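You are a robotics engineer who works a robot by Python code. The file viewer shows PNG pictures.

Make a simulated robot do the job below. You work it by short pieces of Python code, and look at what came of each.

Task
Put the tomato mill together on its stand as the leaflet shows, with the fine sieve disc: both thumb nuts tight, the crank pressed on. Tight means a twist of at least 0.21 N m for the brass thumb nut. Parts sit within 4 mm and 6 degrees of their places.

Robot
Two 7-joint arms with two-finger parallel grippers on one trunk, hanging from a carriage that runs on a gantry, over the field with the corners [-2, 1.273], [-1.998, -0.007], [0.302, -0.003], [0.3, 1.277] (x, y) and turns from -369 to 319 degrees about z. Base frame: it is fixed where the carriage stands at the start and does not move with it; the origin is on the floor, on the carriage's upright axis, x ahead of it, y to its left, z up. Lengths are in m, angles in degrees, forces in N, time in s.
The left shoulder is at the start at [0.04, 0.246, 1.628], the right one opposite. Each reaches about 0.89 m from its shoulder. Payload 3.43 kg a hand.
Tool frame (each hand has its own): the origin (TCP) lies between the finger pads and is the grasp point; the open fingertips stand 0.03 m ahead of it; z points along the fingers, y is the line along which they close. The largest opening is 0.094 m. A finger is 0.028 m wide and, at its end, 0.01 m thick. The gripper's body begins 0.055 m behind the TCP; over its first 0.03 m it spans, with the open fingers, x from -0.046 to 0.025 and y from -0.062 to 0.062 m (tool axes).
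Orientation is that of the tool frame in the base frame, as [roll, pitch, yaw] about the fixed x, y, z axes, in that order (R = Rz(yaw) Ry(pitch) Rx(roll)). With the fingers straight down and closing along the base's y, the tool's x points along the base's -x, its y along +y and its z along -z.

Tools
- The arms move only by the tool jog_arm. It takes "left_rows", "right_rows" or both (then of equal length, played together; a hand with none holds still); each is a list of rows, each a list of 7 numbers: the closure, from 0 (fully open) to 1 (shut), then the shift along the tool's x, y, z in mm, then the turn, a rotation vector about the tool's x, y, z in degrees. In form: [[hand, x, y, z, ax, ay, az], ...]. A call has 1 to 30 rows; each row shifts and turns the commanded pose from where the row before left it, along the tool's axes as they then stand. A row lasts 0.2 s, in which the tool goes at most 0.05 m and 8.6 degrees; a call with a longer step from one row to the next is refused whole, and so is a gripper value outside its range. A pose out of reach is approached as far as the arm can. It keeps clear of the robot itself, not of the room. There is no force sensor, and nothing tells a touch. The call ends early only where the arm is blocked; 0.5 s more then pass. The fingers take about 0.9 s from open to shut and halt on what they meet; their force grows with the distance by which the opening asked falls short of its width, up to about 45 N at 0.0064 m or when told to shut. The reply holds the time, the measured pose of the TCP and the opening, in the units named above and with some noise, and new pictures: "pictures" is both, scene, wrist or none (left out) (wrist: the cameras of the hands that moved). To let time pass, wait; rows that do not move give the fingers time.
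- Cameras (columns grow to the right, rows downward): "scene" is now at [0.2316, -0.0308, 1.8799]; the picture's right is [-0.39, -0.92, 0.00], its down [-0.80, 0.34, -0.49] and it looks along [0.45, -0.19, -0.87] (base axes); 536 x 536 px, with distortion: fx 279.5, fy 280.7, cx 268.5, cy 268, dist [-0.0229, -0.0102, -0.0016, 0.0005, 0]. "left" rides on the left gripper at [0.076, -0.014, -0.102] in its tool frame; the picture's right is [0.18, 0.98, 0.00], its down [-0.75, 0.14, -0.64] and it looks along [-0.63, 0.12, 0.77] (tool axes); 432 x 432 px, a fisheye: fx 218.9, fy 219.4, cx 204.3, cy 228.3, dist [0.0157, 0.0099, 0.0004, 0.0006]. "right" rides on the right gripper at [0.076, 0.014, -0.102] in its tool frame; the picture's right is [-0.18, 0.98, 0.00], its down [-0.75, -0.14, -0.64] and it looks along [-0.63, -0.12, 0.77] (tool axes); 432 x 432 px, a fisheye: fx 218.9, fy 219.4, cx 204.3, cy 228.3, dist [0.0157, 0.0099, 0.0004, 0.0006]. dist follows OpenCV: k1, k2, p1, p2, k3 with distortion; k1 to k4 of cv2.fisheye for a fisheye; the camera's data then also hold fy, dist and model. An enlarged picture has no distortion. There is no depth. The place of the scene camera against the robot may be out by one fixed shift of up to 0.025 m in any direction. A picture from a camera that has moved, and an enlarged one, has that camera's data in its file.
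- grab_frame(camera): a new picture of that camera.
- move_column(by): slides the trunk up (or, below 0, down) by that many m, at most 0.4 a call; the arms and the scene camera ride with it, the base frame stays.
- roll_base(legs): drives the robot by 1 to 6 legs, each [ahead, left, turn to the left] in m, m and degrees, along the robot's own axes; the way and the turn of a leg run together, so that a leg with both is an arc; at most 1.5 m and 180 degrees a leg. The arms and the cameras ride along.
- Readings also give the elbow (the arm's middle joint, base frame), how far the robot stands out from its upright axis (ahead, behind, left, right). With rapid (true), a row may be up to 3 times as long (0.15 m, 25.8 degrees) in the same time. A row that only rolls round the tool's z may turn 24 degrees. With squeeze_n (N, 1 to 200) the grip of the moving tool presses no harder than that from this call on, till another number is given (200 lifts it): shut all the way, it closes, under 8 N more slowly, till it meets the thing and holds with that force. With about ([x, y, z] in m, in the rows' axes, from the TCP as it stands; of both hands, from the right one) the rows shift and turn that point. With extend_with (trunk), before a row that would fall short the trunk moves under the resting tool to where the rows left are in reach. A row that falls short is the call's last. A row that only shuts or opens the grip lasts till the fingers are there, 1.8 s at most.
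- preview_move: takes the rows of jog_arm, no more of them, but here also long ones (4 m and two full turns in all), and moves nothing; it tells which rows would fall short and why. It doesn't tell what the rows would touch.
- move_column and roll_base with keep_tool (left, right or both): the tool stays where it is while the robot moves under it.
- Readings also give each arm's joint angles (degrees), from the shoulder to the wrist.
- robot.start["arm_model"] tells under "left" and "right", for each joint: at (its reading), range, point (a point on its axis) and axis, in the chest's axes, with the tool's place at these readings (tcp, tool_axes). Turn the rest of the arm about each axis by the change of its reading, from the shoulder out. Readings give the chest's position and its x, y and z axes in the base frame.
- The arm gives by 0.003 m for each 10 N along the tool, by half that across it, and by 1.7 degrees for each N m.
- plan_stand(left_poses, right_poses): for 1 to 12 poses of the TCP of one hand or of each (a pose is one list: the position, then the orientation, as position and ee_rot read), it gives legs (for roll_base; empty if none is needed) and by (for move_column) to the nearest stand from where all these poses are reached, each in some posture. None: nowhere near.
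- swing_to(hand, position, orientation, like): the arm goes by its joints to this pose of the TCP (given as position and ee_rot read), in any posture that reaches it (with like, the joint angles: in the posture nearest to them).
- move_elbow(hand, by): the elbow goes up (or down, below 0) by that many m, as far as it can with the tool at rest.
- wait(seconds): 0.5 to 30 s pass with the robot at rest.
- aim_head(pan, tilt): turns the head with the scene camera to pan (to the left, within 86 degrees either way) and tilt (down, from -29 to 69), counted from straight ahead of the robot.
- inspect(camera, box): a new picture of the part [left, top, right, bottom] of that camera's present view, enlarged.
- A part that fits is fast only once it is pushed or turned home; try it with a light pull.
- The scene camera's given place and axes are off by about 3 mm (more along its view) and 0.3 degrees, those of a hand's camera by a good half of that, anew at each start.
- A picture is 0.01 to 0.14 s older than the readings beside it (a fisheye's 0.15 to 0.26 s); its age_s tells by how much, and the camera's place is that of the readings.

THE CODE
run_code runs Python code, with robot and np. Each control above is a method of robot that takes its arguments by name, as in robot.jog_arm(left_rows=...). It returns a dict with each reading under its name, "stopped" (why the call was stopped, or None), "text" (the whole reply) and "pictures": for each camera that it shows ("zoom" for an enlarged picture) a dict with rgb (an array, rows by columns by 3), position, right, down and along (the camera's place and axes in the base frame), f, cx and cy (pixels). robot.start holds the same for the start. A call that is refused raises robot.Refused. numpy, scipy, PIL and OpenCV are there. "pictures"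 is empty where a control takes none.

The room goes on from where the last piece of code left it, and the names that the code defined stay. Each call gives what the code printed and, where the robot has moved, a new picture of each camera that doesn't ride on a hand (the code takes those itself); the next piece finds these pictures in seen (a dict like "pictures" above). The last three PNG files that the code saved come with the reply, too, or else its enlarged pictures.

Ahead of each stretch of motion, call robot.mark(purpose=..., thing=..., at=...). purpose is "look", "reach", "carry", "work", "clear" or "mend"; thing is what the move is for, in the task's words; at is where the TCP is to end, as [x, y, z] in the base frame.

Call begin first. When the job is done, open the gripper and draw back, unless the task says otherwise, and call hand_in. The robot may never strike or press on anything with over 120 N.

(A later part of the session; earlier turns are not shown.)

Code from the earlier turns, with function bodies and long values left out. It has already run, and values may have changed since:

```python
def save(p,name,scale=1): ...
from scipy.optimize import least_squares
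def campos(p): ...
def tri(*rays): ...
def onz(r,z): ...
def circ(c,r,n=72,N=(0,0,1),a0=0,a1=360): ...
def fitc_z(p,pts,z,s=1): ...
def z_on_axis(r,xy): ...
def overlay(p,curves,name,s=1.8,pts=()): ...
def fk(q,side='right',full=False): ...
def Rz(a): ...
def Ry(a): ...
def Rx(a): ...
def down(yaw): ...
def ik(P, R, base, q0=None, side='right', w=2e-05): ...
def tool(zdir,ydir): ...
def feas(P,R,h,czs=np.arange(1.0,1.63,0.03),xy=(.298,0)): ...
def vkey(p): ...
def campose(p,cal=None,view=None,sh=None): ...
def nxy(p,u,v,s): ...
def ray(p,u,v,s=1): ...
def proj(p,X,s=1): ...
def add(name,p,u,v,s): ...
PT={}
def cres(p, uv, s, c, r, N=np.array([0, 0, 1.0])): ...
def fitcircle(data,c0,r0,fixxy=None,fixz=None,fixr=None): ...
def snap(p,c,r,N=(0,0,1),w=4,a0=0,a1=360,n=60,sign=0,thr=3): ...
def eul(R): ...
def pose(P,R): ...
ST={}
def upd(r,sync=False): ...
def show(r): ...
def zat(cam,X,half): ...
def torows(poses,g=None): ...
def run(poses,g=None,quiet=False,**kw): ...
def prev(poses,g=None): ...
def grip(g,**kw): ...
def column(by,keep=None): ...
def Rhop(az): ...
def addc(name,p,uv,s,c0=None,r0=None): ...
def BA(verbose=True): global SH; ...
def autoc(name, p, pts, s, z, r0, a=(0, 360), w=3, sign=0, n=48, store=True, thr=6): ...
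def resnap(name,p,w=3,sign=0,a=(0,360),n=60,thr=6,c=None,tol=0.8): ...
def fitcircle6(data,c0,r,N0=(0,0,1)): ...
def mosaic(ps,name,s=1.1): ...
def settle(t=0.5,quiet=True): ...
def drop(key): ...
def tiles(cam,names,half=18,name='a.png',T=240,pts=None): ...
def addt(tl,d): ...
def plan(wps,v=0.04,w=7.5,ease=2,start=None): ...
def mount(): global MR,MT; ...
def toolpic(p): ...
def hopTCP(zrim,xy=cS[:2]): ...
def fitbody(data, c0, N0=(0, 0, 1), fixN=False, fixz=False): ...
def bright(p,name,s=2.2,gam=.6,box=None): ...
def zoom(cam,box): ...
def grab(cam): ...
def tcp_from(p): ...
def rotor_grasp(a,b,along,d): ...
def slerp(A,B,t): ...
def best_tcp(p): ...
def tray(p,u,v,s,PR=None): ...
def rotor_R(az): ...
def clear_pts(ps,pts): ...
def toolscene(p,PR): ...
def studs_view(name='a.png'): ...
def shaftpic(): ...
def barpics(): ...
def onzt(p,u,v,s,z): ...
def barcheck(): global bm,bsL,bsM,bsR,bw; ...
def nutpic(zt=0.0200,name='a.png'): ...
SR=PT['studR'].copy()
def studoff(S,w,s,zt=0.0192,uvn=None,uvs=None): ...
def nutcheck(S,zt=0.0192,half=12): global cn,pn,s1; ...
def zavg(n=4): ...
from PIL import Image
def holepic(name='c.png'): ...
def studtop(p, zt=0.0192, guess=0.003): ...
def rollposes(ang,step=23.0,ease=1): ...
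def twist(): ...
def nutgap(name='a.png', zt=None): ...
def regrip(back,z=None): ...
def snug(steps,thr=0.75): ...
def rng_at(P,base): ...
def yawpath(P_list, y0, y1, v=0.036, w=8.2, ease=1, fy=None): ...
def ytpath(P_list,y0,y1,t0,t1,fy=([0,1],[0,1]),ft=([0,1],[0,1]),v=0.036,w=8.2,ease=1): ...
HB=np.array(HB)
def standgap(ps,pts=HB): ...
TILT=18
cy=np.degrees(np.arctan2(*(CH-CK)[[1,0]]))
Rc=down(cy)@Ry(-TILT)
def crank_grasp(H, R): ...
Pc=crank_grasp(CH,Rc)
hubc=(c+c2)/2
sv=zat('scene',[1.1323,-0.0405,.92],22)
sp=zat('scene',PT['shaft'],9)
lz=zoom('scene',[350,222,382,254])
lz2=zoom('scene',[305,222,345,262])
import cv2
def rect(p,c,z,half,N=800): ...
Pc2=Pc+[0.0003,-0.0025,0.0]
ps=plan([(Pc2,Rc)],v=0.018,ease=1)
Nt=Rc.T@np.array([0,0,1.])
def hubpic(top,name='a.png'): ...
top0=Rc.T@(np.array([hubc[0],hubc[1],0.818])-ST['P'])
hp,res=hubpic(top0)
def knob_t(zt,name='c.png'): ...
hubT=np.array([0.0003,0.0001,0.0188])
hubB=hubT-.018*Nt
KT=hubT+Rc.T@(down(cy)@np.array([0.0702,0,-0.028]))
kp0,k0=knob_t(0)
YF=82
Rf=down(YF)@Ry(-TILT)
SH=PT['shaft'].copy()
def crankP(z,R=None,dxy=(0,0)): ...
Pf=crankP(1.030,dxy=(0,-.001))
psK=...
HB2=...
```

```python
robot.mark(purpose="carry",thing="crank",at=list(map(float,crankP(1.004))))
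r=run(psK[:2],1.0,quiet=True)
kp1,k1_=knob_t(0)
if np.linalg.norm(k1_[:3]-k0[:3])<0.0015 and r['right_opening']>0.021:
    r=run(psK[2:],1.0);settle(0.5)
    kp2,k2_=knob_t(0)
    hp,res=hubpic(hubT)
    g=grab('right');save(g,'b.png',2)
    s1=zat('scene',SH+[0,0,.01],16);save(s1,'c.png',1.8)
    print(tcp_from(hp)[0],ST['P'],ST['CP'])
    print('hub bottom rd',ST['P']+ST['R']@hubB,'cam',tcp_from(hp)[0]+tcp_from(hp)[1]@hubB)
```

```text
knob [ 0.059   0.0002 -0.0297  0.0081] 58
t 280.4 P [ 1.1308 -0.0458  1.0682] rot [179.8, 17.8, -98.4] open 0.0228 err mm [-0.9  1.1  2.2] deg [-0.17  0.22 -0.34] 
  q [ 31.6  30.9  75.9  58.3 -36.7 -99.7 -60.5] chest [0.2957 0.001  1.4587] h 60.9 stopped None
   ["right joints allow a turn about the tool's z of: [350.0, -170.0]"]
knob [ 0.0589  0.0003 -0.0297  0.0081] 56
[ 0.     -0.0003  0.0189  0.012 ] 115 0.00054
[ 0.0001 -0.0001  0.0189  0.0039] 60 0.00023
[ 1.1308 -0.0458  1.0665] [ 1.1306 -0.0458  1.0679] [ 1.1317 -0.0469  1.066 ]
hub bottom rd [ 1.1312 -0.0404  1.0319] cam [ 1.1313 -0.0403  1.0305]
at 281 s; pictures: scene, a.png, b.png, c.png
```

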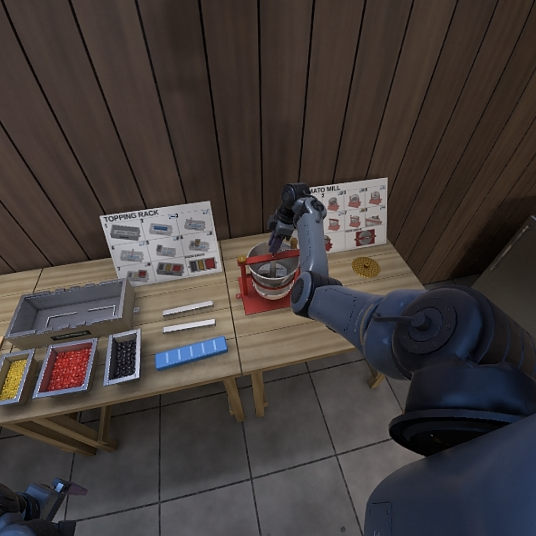

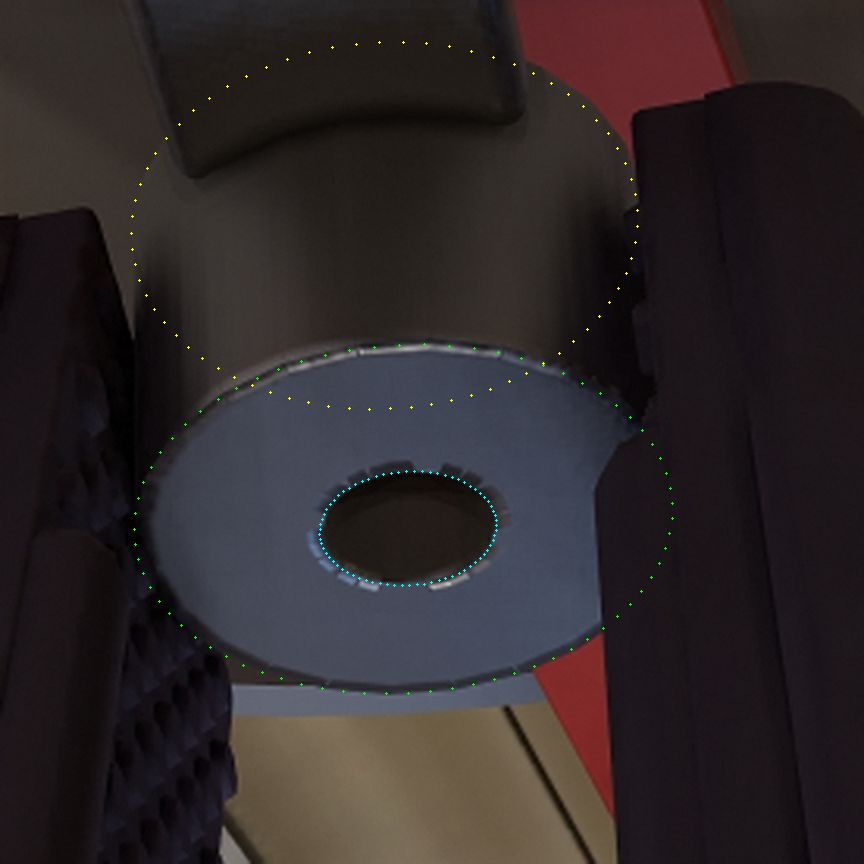

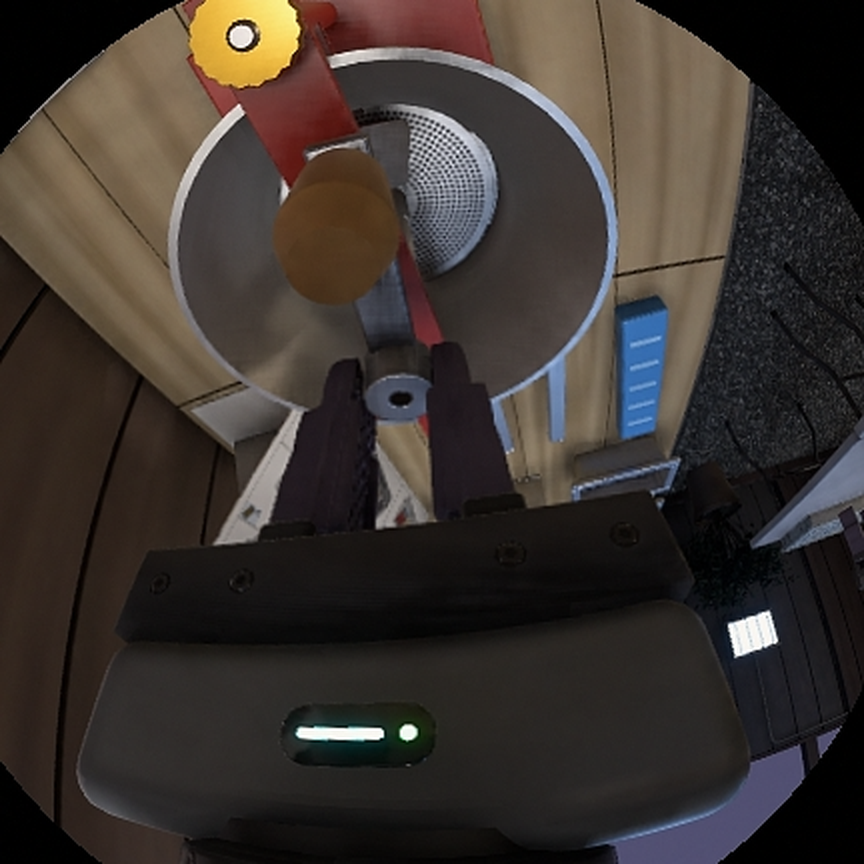

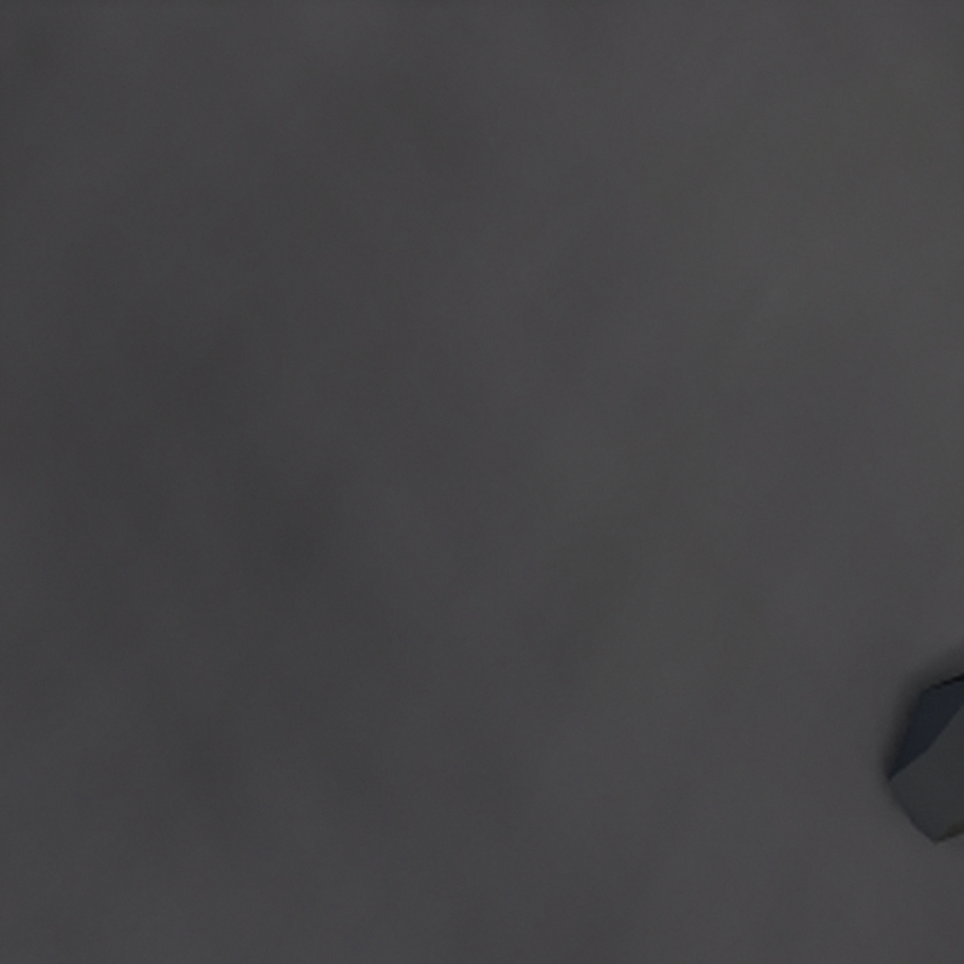

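```python
PIN=np.array([1.1323,-0.0405,1.0196])
def crankP(z,R=None,dxy=(0,0)):
    R=Rf if R is None else R
    return np.array([PIN[0]+dxy[0],PIN[1]+dxy[1],z])-R@hubB
SH=np.zeros(3);PT0={k:v.copy() for k,v in PT.items()}
BA(verbose=['shaft','studL','studR'])
print(onz(ray(sp,488,491,1.8),1.0196))
s1=zat('scene',PIN+[0,0,.01],12)
hb_=ST['P']+ST['R']@hubB
overlay(s1,[circ(PIN,.002),circ(hb_,.012),circ(hb_+[0,0,.018],.012)],'a.png',1.8)
wr=zat('right',SR,20);overlay(wr,[circ(SR,.003),circ(SR-[0,0,.002],.014)],'b.png',2)
wb=zat('right',PIN+[-.012,-.012,-.02],25)
overlay(wb,[np.array([[1.1325-.014+.0006*(-(y+.0405)/.112),y,1.0] for y in np.arange(-.12,.03,.002)]),circ(PIN,.002)],'c.png',2)
```

```text
studL [1.1319 0.0711 1.0163] sd [0.5 0.4 0.5] res [0.7 0.6 0.8 0.5 0.4 0.1 0.2 0.2 0.3 0.2]
studR [ 1.1332 -0.1528  1.0159] sd [0.3 0.3 0.4] res [0.5 0.2 0.5 0.7 0.8 0.5 1.9 0.4 0.2 0.3 0.6 0.6]
shaft [ 1.1323 -0.0405  1.0196] sd [0.9 0.4 0.7] res [0.8 0.3 0.7]
right [ 1.49 -0.26 -1.12] [-0.025  0.201  0.104] sd [0.3 0.4 0.4] [0.06 0.05 0.05]
left [0.31 1.64 0.41] [-0.093 -0.068 -0.082] sd [0.8 1.1 0.8] [0.1  0.08 0.07]
scene [-1.82  2.01  0.6 ] [-0.219 -0.178 -0.045] sd [1.6 2.1 2.1] [0.08 0.07 0.05]
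SH [-0.0108  0.0078 -0.0108] cost 75.2 162 486 view corr rms mm [0.2  0.25 0.13]
[ 1.1323 -0.0403  1.0196]
at 281 s; pictures: a.png, b.png, c.png
```

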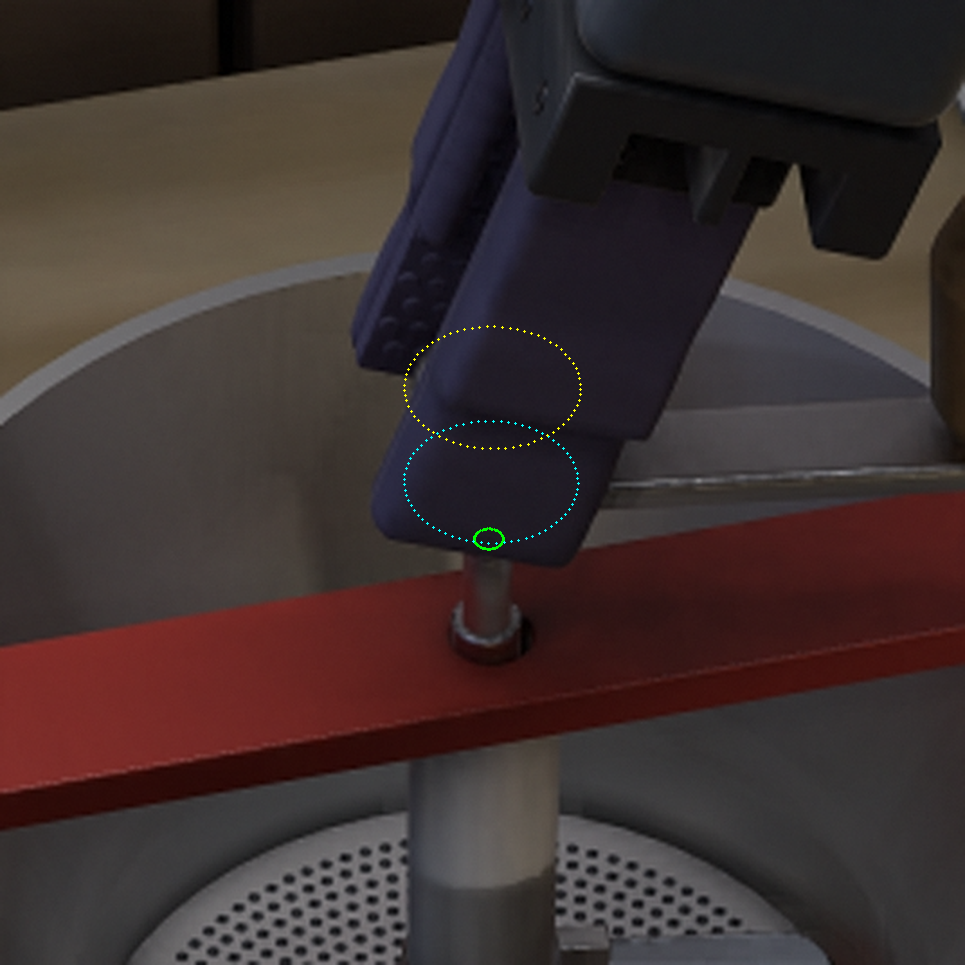

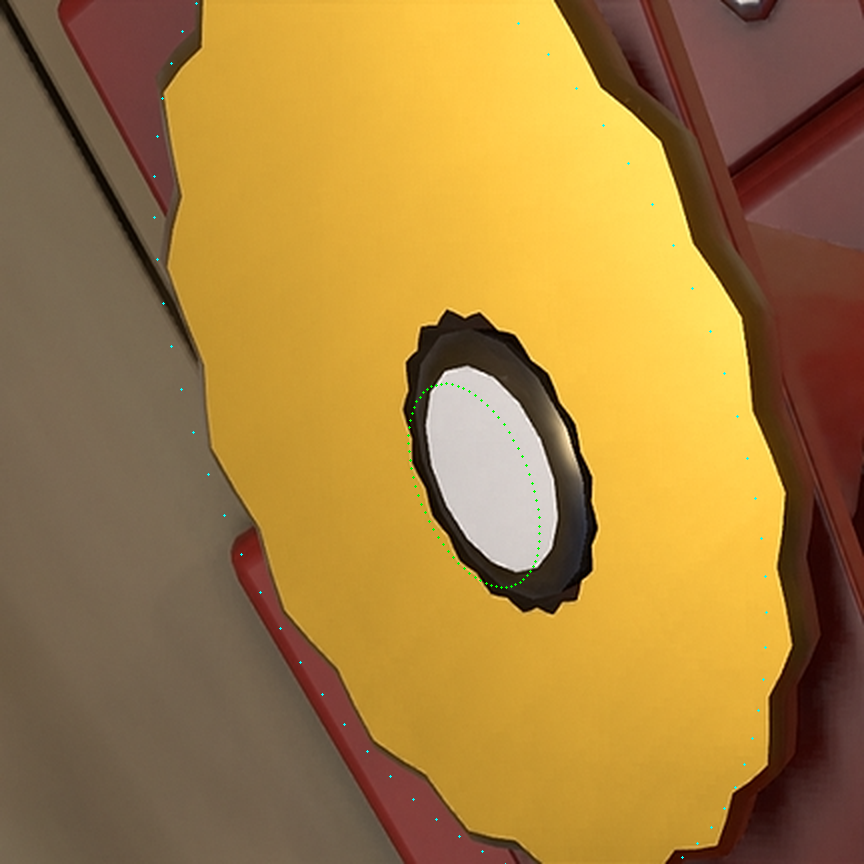

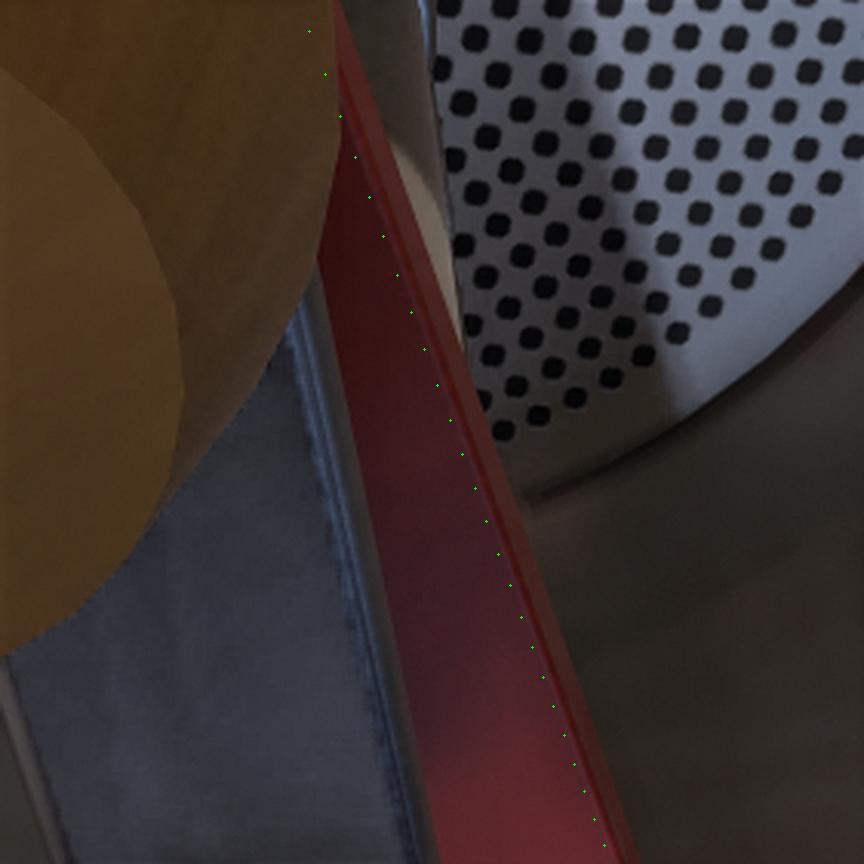

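```python
D=(0.0003,-0.0013)
def hubz(): return (ST['P']+ST['R']@hubB)
ps=[(crankP(z,dxy=D),Rf) for z in (1.026,1.021,1.017,1.014)]
r=run(ps,1.0);print(hubz())
if hubz()[2]<1.0168:
    r=run([(crankP(z,dxy=D),Rf) for z in (1.011,1.008)],1.0);print(hubz())
settle(0.5)
def crankcheck():
    global hp,s1
    knob_t(0);hp,res=hubpic(hubT)
    Pt,Rt=tcp_from(hp);print('hub bottom rd',hubz(),'cam',Pt+Rt@hubB,'cmd',ST['CP']+ST['CR']@hubB)
    s1=zat('scene',PIN+[0,-.02,0],14);save(s1,'b.png',1.8)
crankcheck()
```

```text
t 282.0 P [ 1.1319 -0.0452  1.0502] rot [179.7, 18.2, -97.9] open 0.0228 err mm [-0.   2.1  0.2] deg [0.24 0.25 0.19] 
  q [ 30.2  31.4  75.4  55.7 -36.4 -96.9 -61. ] chest [0.2957 0.001  1.4587] h 60.9 stopped None
   ["right joints allow a turn about the tool's z of: [350.0, -170.0]"]
[ 1.1324 -0.0396  1.0142]
t 282.7 P [ 1.1312 -0.0447  1.0446] rot [179.8, 17.9, -97.9] open 0.0228 err mm [-0.7  2.6  0.6] deg [-0.07  0.2   0.16] 
  q [ 29.7  31.5  75.3  54.9 -36.2 -96.  -61.1] chest [0.2957 0.001  1.4587] h 60.9 stopped None
   ["right joints allow a turn about the tool's z of: [350.0, -160.0]"]
[ 1.1317 -0.0393  1.0086]
knob [ 0.059   0.0003 -0.0297  0.0081] 50
[ 0.0004 -0.      0.0188  0.0116] 115 0.00046
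[ 0.0001 -0.      0.0189  0.004 ] 60 0.00028
hub bottom rd [ 1.1316 -0.0391  1.0084] cam [ 1.1326 -0.0406  1.0085] cmd [ 1.1326 -0.0418  1.008 ]
at 283 s; pictures: scene, c.png, a.png, b.png
```

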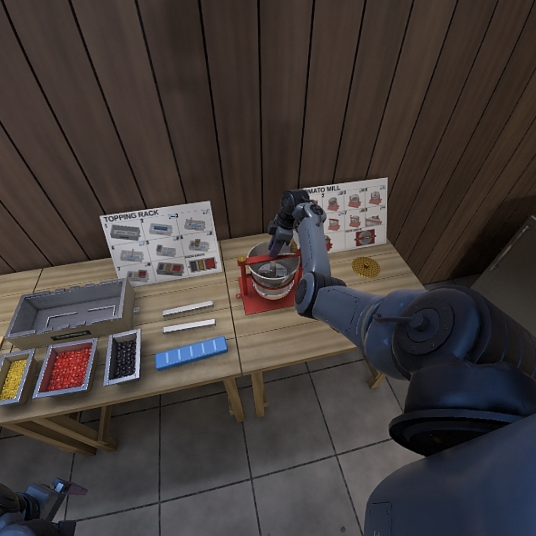

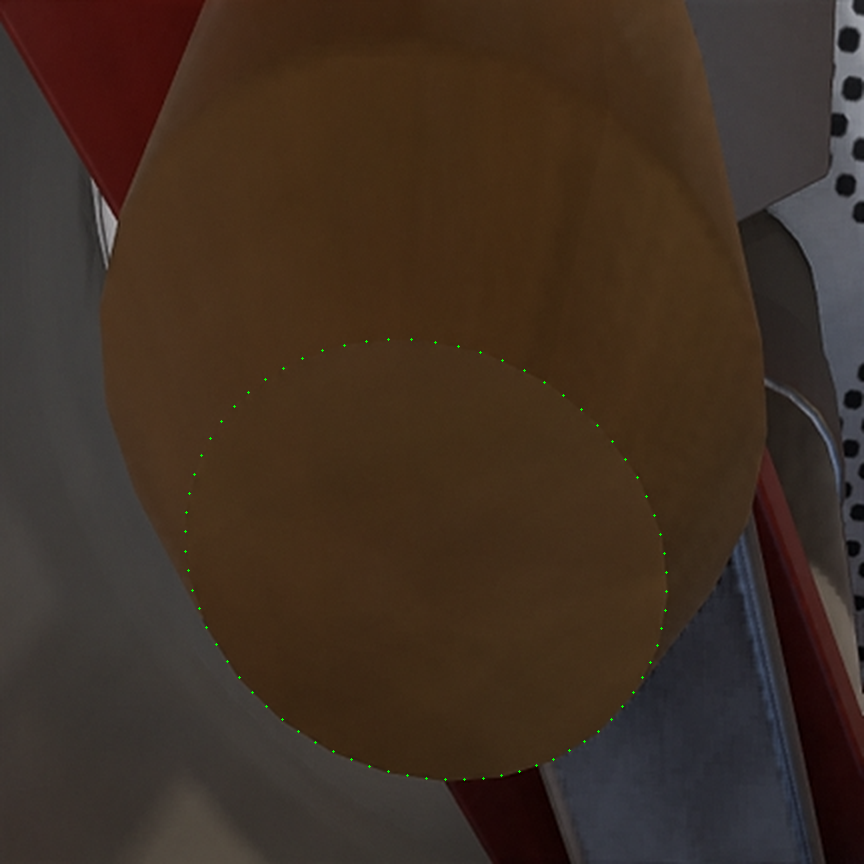

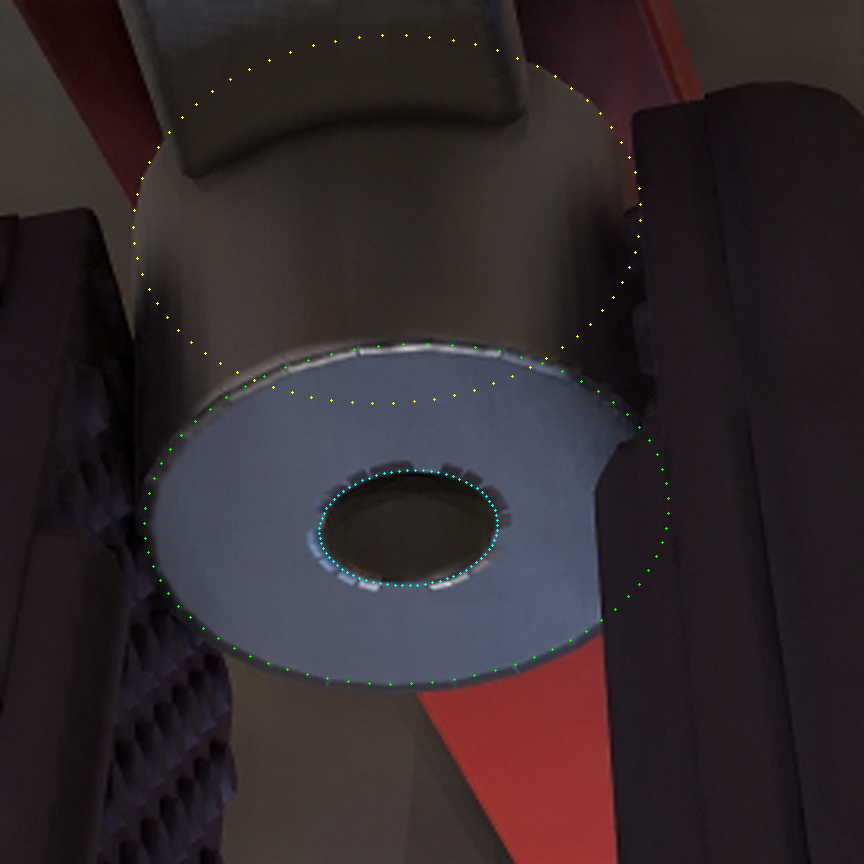

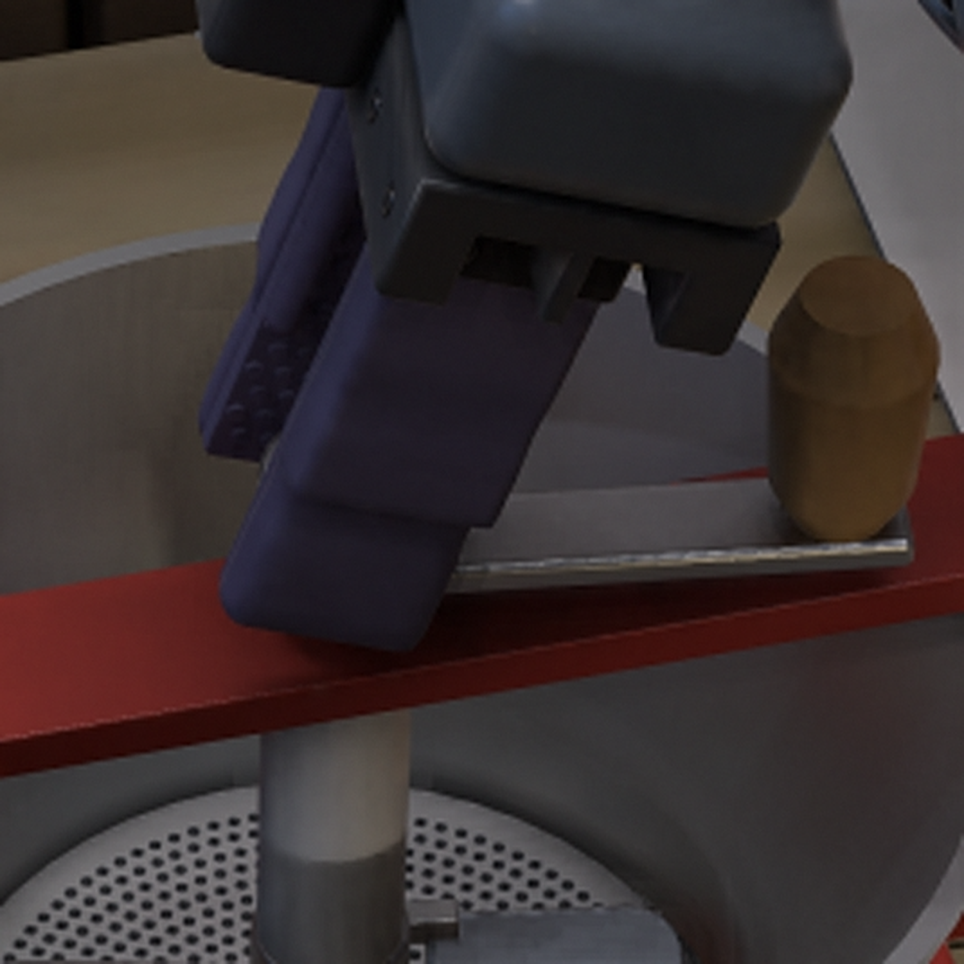

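```python
robot.mark(purpose="work",thing="crank",at=list(map(float,crankP(1.004))))
def press(z):
    return (crankP(z,dxy=(D[0],D[1]+0.15*max(0,1.006-z))),Rf)
for zs in [(1.005,1.002,1.000),(0.998,0.996)]:
    r=run([press(z) for z in zs],1.0,quiet=True);print(zs[-1],hubz(),'give mm',round((hubz()[2]-zs[-1])*1e3,1),r['stopped'],r['right_opening'])
    if r['stopped']: break
settle(0.5);crankcheck()
```

```text
1.0 [ 1.1328 -0.0396  1.0032] give mm 3.2 None 0.0228
0.996 [ 1.1329 -0.0396  1.0031] give mm 7.1 None 0.0228
knob [ 0.0589  0.0002 -0.0297  0.0081] 54
[0.0003 0.     0.0188 0.0116] 115 0.00049
[ 0.0001 -0.0001  0.0189  0.004 ] 60 0.00029
hub bottom rd [ 1.1329 -0.0397  1.0031] cam [ 1.1341 -0.0396  1.0027] cmd [ 1.1326 -0.0403  0.996 ]
at 285 s; pictures: scene, c.png, a.png, b.png
```

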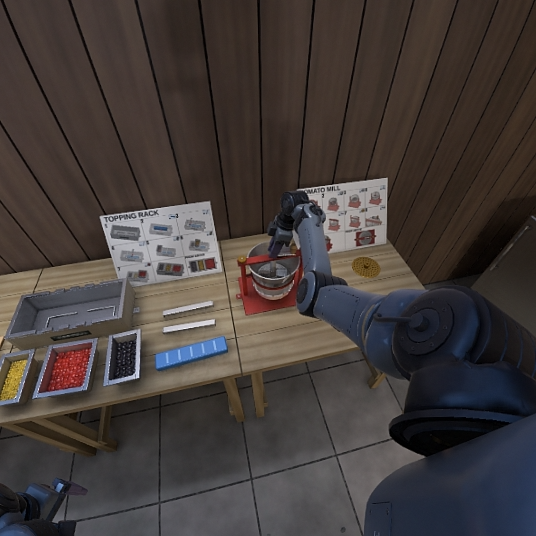

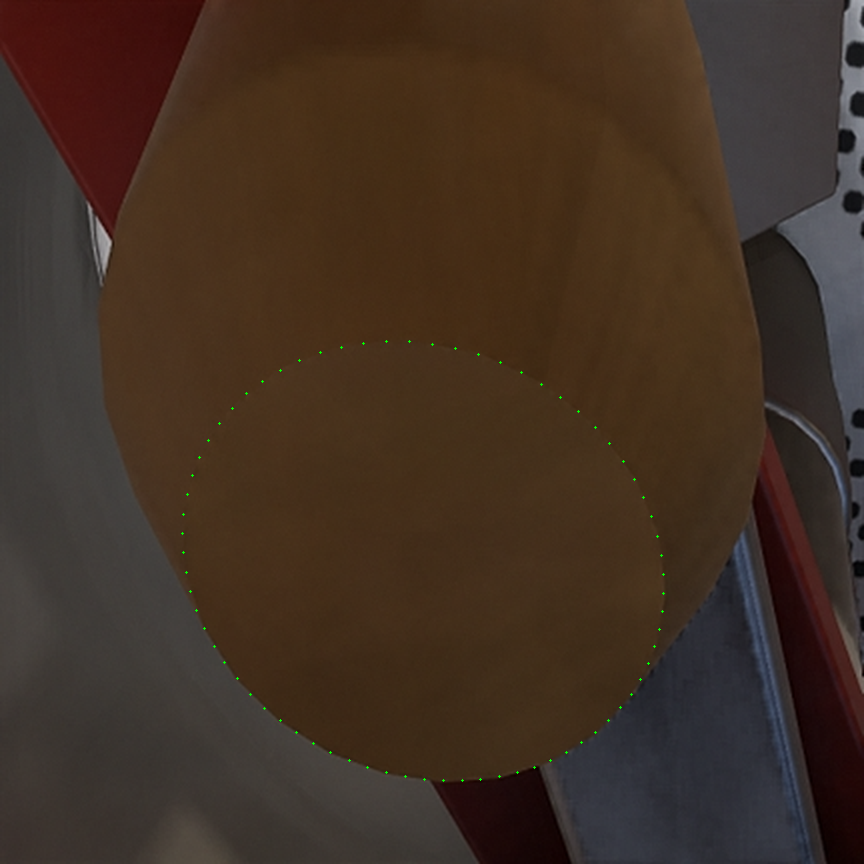

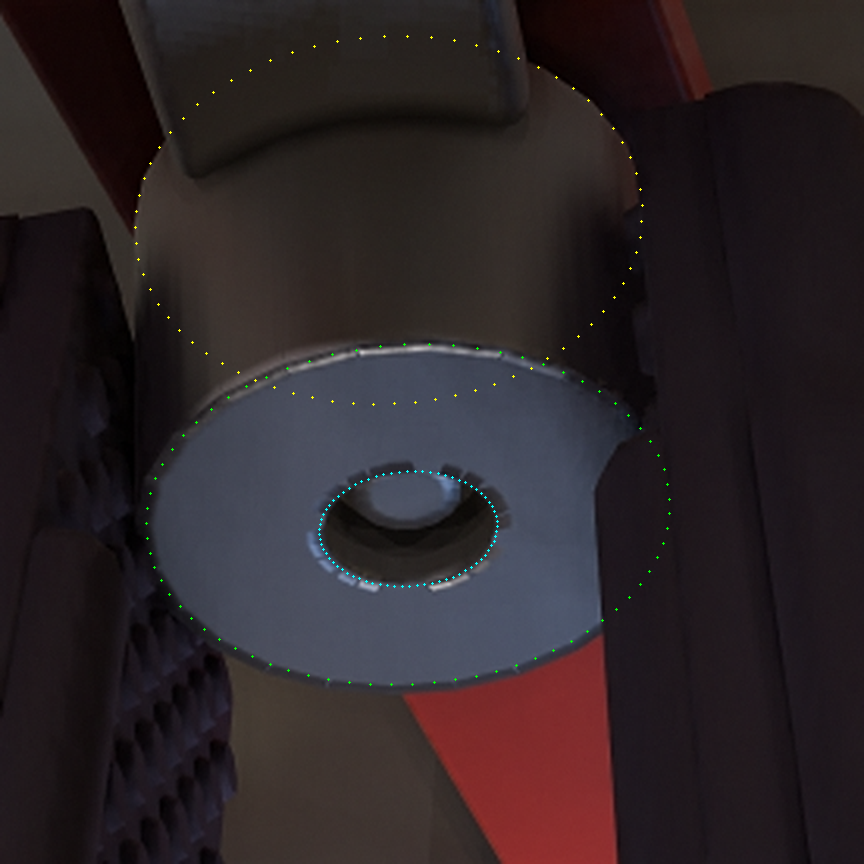

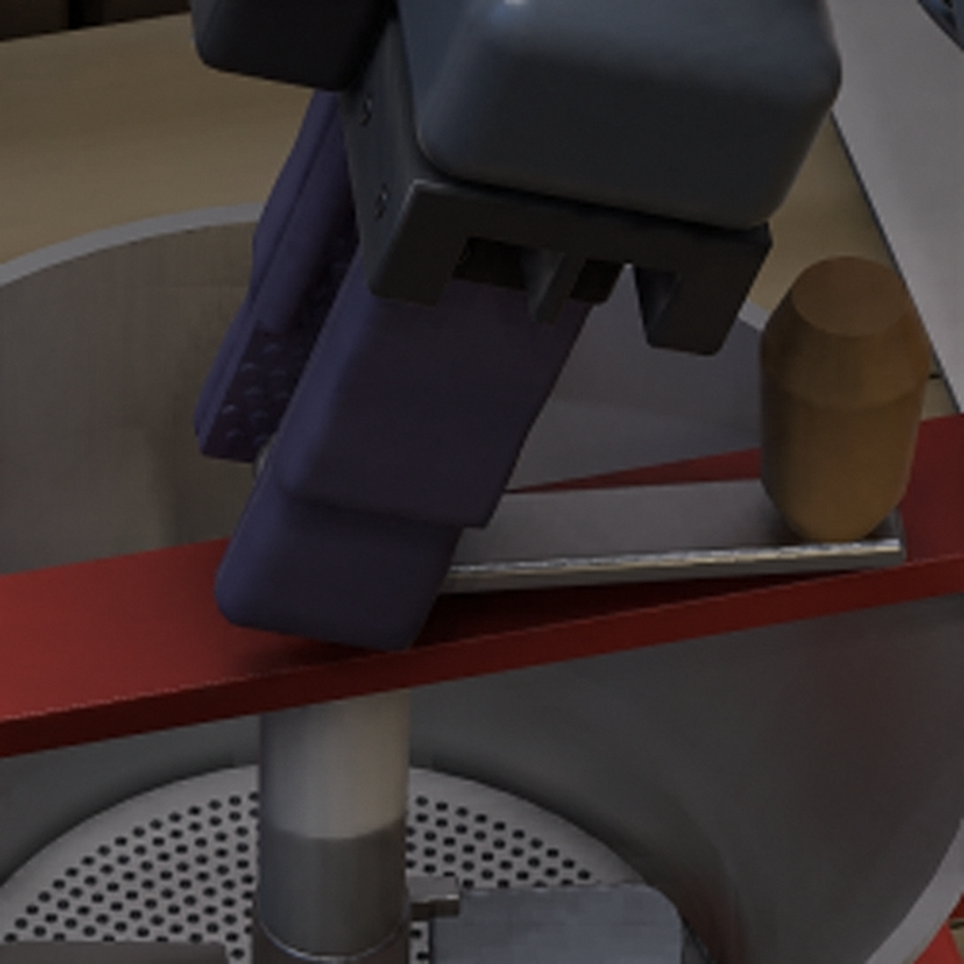

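```python
hp_in=hp;sv0=zat('scene',[1.1323,-0.0405,.93],14)
r=run([press(z) for z in (1.000,1.0035,1.0062)],1.0);settle(0.5)
crankcheck()
sv1=zat('scene',[1.1323,-0.0405,.93],14)
a_=np.concatenate([hp_in['rgb'][200:330,140:280],hp['rgb'][200:330,140:280]],1).astype(float);a_=np.clip((a_/a_.max())**.7*255,0,255).astype(np.uint8)
Image.fromarray(a_).resize((1120,520),Image.BICUBIC).save('a.png')
Image.fromarray(np.concatenate([sv0['rgb'],sv1['rgb']],1)).save('c.png')
for p in (sv0,sv1): print(proj(p,[1.1323,-0.0405,.93]))
```

```text
t 286.4 P [ 1.1313 -0.0432  1.0383] rot [180.0, 18.1, -97.9] open 0.0228 err mm [-0.6  4.1 -3.9] deg [ 0.1  -0.01  0.1 ] 
  q [ 29.4  31.6  75.1  54.3 -36.1 -95.1 -61.1] chest [0.2954 0.001  1.4585] h 60.9 stopped None
   ["right joints allow a turn about the tool's z of: [350.0, -160.0]"]
knob [ 0.0589  0.0001 -0.0297  0.0081] 59
[0.0003 0.     0.0188 0.0116] 115 0.00044
[ 0.0001 -0.0001  0.0189  0.004 ] 60 0.00027
hub bottom rd [ 1.1321 -0.0373  1.0024] cam [ 1.1318 -0.0411  1.0043] cmd [ 1.1326 -0.0418  1.0062]
[[267.6506 273.5917]]
[[266.5826 267.6502]]
at 287 s; pictures: scene, b.png, a.png, c.png
```

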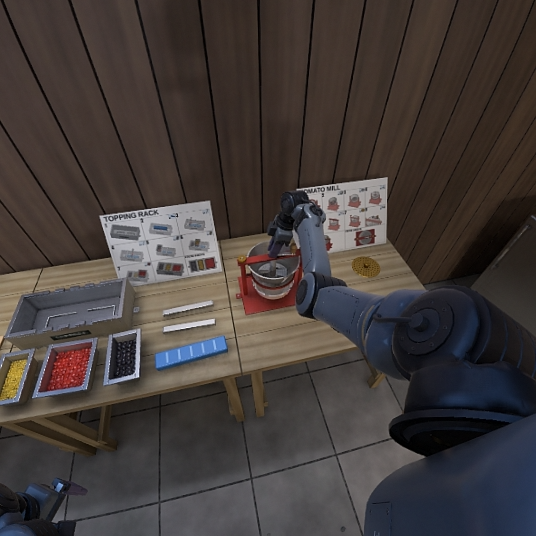

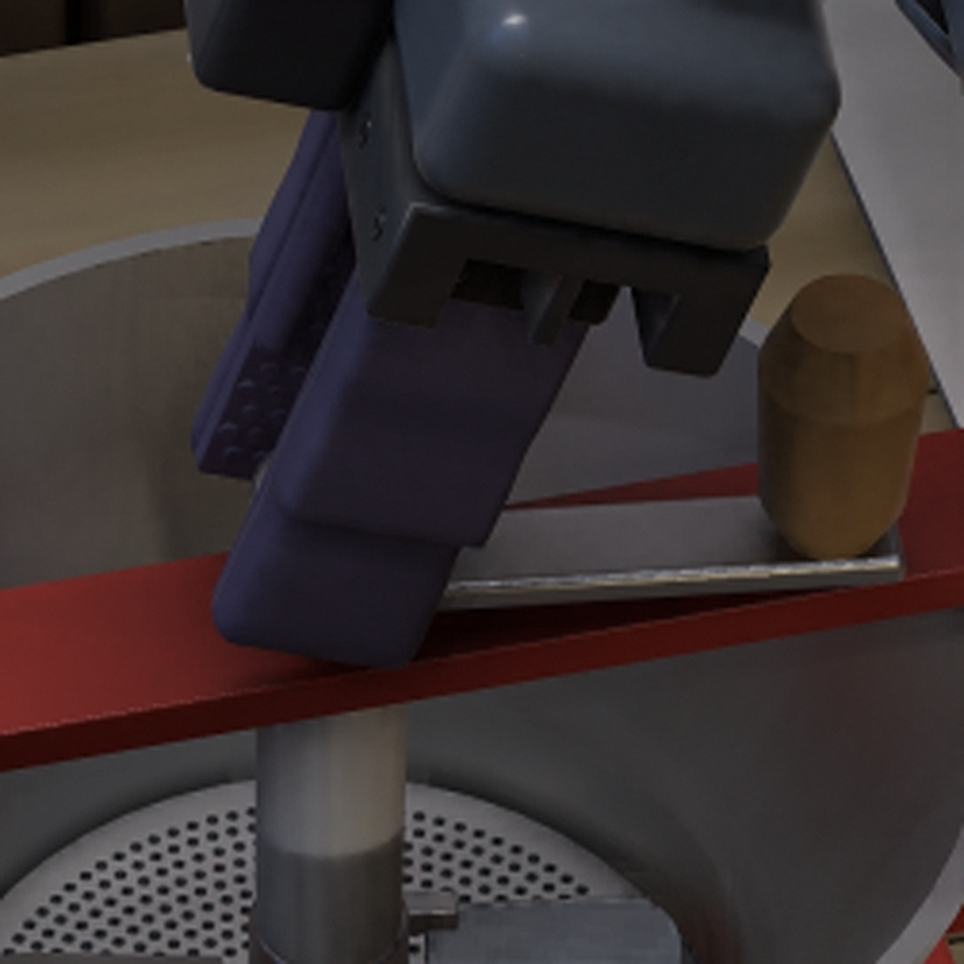

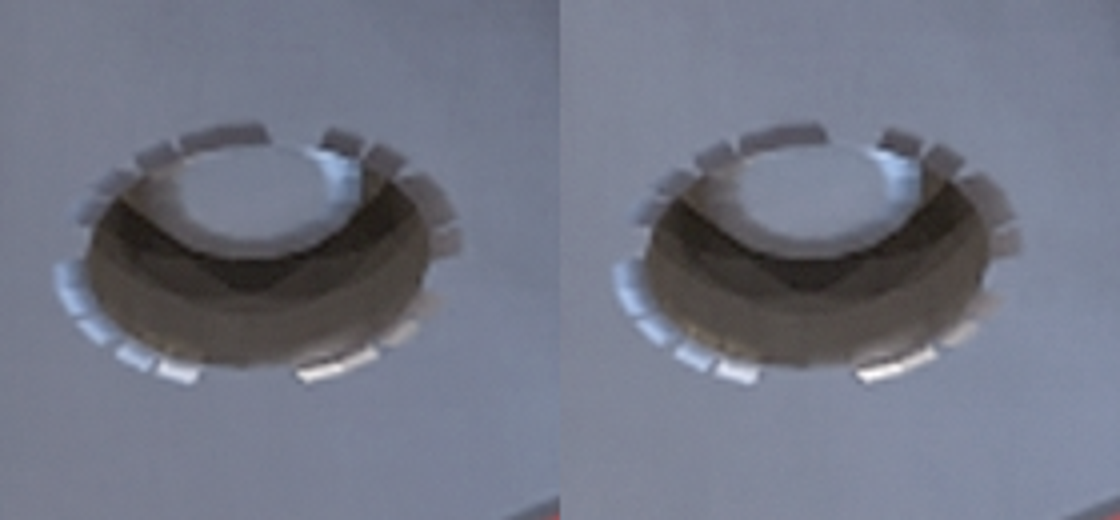

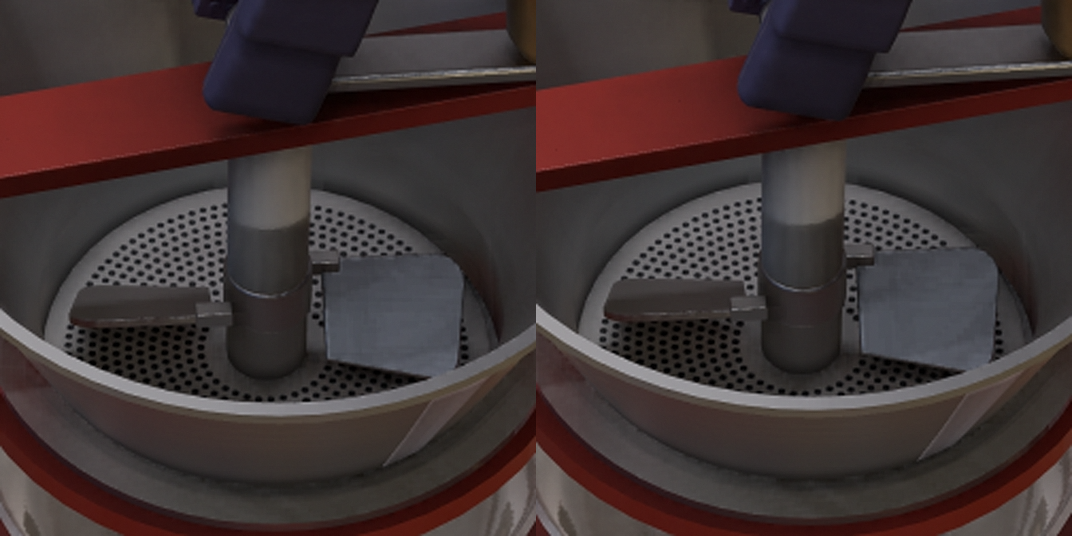

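```python
def cpose(y,z=1.0028,d=(0.0,-0.0008)):
    R=down(y)@Ry(-TILT);return (crankP(z,R,d),R)
def yawnow(): return float(np.degrees(np.arctan2(*(-(ST['R']@Ry(TILT))[:2,0])[::-1])))
y_a=yawnow();wb0=zoom('right',[100,0,150,50]);print(y_a)
r=run([cpose(82.0),cpose(83.0)],1.0);settle(0.5);print(yawnow())
knob_t(0)
wb1=zoom('right',[100,0,150,50])
def stud_dir(p):
    from scipy import ndimage as ndi
    im=p['rgb'].astype(float);m=(im.min(2)>170)&(np.ptp(im,axis=2)<30);L,n=ndi.label(m);k=1+np.argmax(ndi.sum(m,L,range(1,n+1)));ys,xs=np.nonzero(L==k)
    t=toolpic(p);o,d=ray(t,xs.mean(),ys.mean());top=hubB+Nt*(1.016-1.003);X=o+d*((top-o)@Nt)/(d@Nt);v=X-top
    return round(float(np.degrees(np.arctan2(v[1],np.hypot(v[0],v[2])))),2),round(float(np.linalg.norm(v)),4)
print(stud_dir(wb0),stud_dir(wb1));save(wb1,'a.png',1.5)
```

```text
82.10000000000001
t 287.5 P [ 1.1318 -0.0452  1.0391] rot [179.9, 18.2, -97.0] open 0.0228 err mm [0.1 1.6 0.3] deg [0.21 0.07 0.03] 
  q [ 29.4  31.9  74.9  53.5 -36.3 -94.9 -61.7] chest [0.2956 0.0009 1.4588] h 60.9 stopped None
   ["right joints allow a turn about the tool's z of: [350.0, -160.0]"]
83.13090187356
knob [ 0.0589  0.0001 -0.0297  0.0081] 57
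(-7.86, 0.1136) (-6.74, 0.1135)
at 288 s; pictures: scene, c.png, a.png
```

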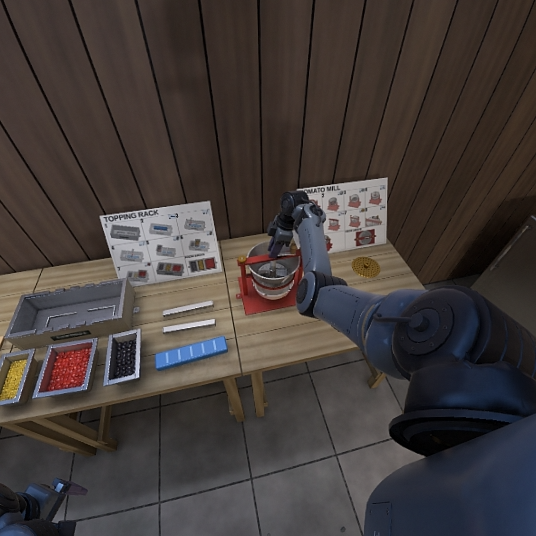

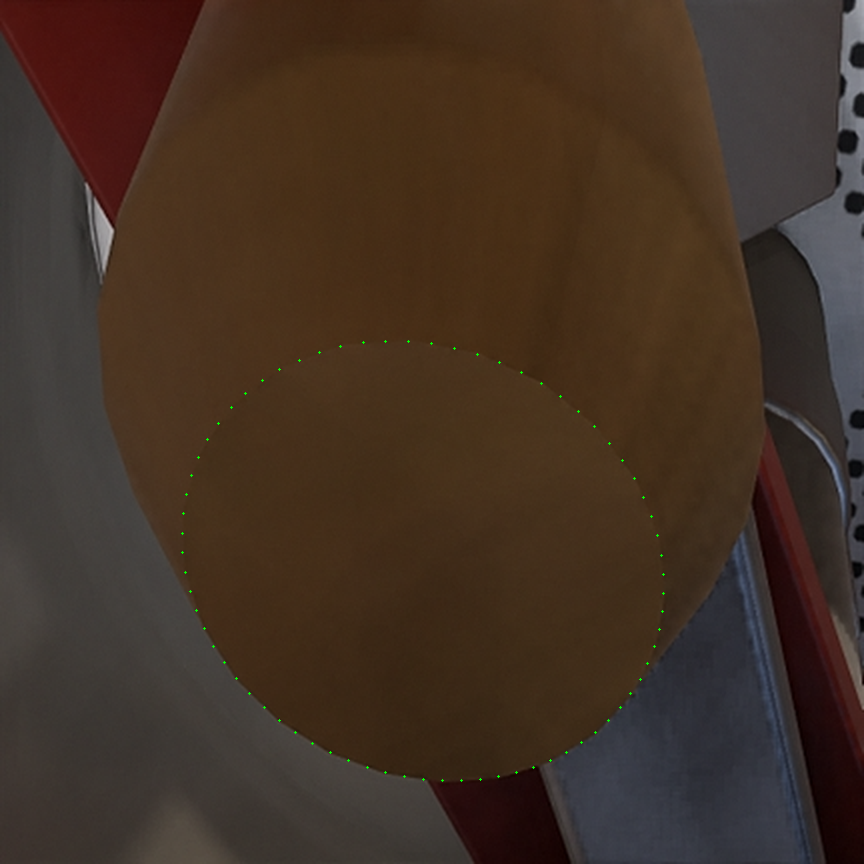

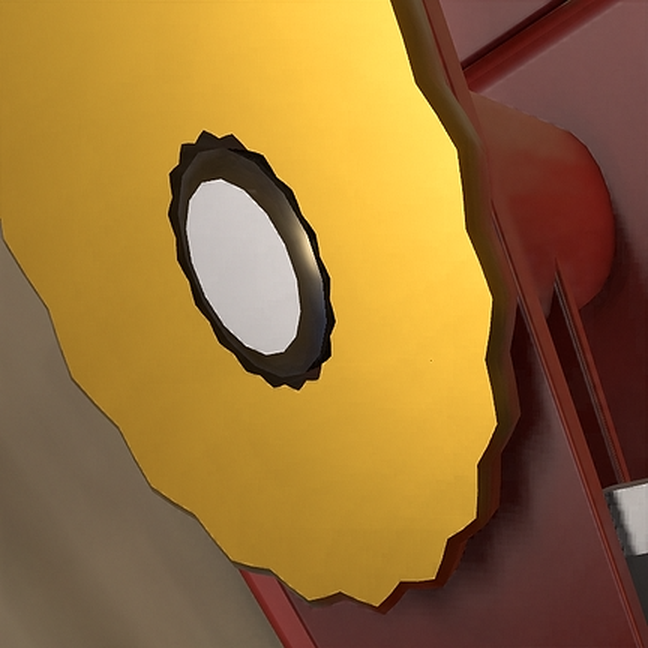

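```python
r=run([cpose(86.4),cpose(89.8)],1.0);settle(0.5);print(yawnow())
knob_t(0);hp,res=hubpic(hubT)
wb1=zoom('right',[130,0,180,50]);print(stud_dir(wb1))
sv1=zat('scene',[1.1323,-0.0505,.96],24);save(sv1,'b.png',1.8)
# way out
Rn=ST['CR']
psO=plan([(ST['CP']-Rn[:,2]*0.07,Rn),([1.02,-0.10,1.15],Rn),([0.90,-0.16,1.13],down(70)@Ry(-10))],v=0.036,ease=2)
for (p,R),g in zip(psO,standgap(psO)): print(p.round(3),[float(a) for a in g],(p+R@np.array([0,0,.0306])).round(3))
prev(psO,0.4)
```

```text
t 288.8 P [ 1.1323 -0.0454  1.0391] rot [179.8, 18.0, -90.5] open 0.0228 err mm [-0.1  1.4  0.3] deg [ 0.    0.19 -0.24] 
  q [ 30.1  34.2  74.7  49.4 -38.5 -95.6 -65.8] chest [0.2958 0.0009 1.4587] h 60.9 stopped None
   ["right joints allow a turn about the tool's z of: [350.0, -150.0]"]
89.56180328535089
knob [ 0.0589  0.0001 -0.0297  0.0081] 55
[0.0003 0.0001 0.0188 0.0116] 114 0.00032
[0.0002 0.     0.0188 0.0041] 60 0.00027
(-0.28, 0.1132)
[ 1.132 -0.05   1.05 ] [0.028, 0.026, 0.032] [ 1.132 -0.041  1.021]
[ 1.128 -0.058  1.071] [0.05, 0.041, 0.037] [ 1.128 -0.049  1.042]
[ 1.114 -0.07   1.1  ] [0.079, 0.067, 0.057] [ 1.114 -0.06   1.071]
[ 1.089 -0.08   1.122] [0.1, 0.088, 0.079] [ 1.089 -0.071  1.093]
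[ 1.058 -0.09   1.133] [0.112, 0.103, 0.099] [ 1.058 -0.081  1.104]
[ 1.026 -0.102  1.138] [0.117, 0.12, 0.114] [ 1.026 -0.093  1.109]
[ 0.994 -0.116  1.139] [0.124, 0.14, 0.131] [ 0.994 -0.107  1.11 ]
[ 0.962 -0.13   1.138] [0.135, 0.162, 0.153] [ 0.963 -0.123  1.108]
[ 0.931 -0.145  1.135] [0.151, 0.183, 0.176] [ 0.932 -0.139  1.105]
[ 0.91  -0.155  1.132] [0.164, 0.198, 0.191] [ 0.912 -0.149  1.102]
[ 0.9  -0.16  1.13] [0.171, 0.206, 0.199] [ 0.902 -0.155  1.1  ]
11 rows: right hand would fall short: row 9, 10 (row 9: joint 1, 5 at its end (1 is at the shoulder); short by 0.024 m and 3.0 degrees; another posture of the arm reaches the last pose; with extend_with the robot looks for a place from which the rows are in reach)
at 289 s; pictures: scene, c.png, a.png, b.png
```

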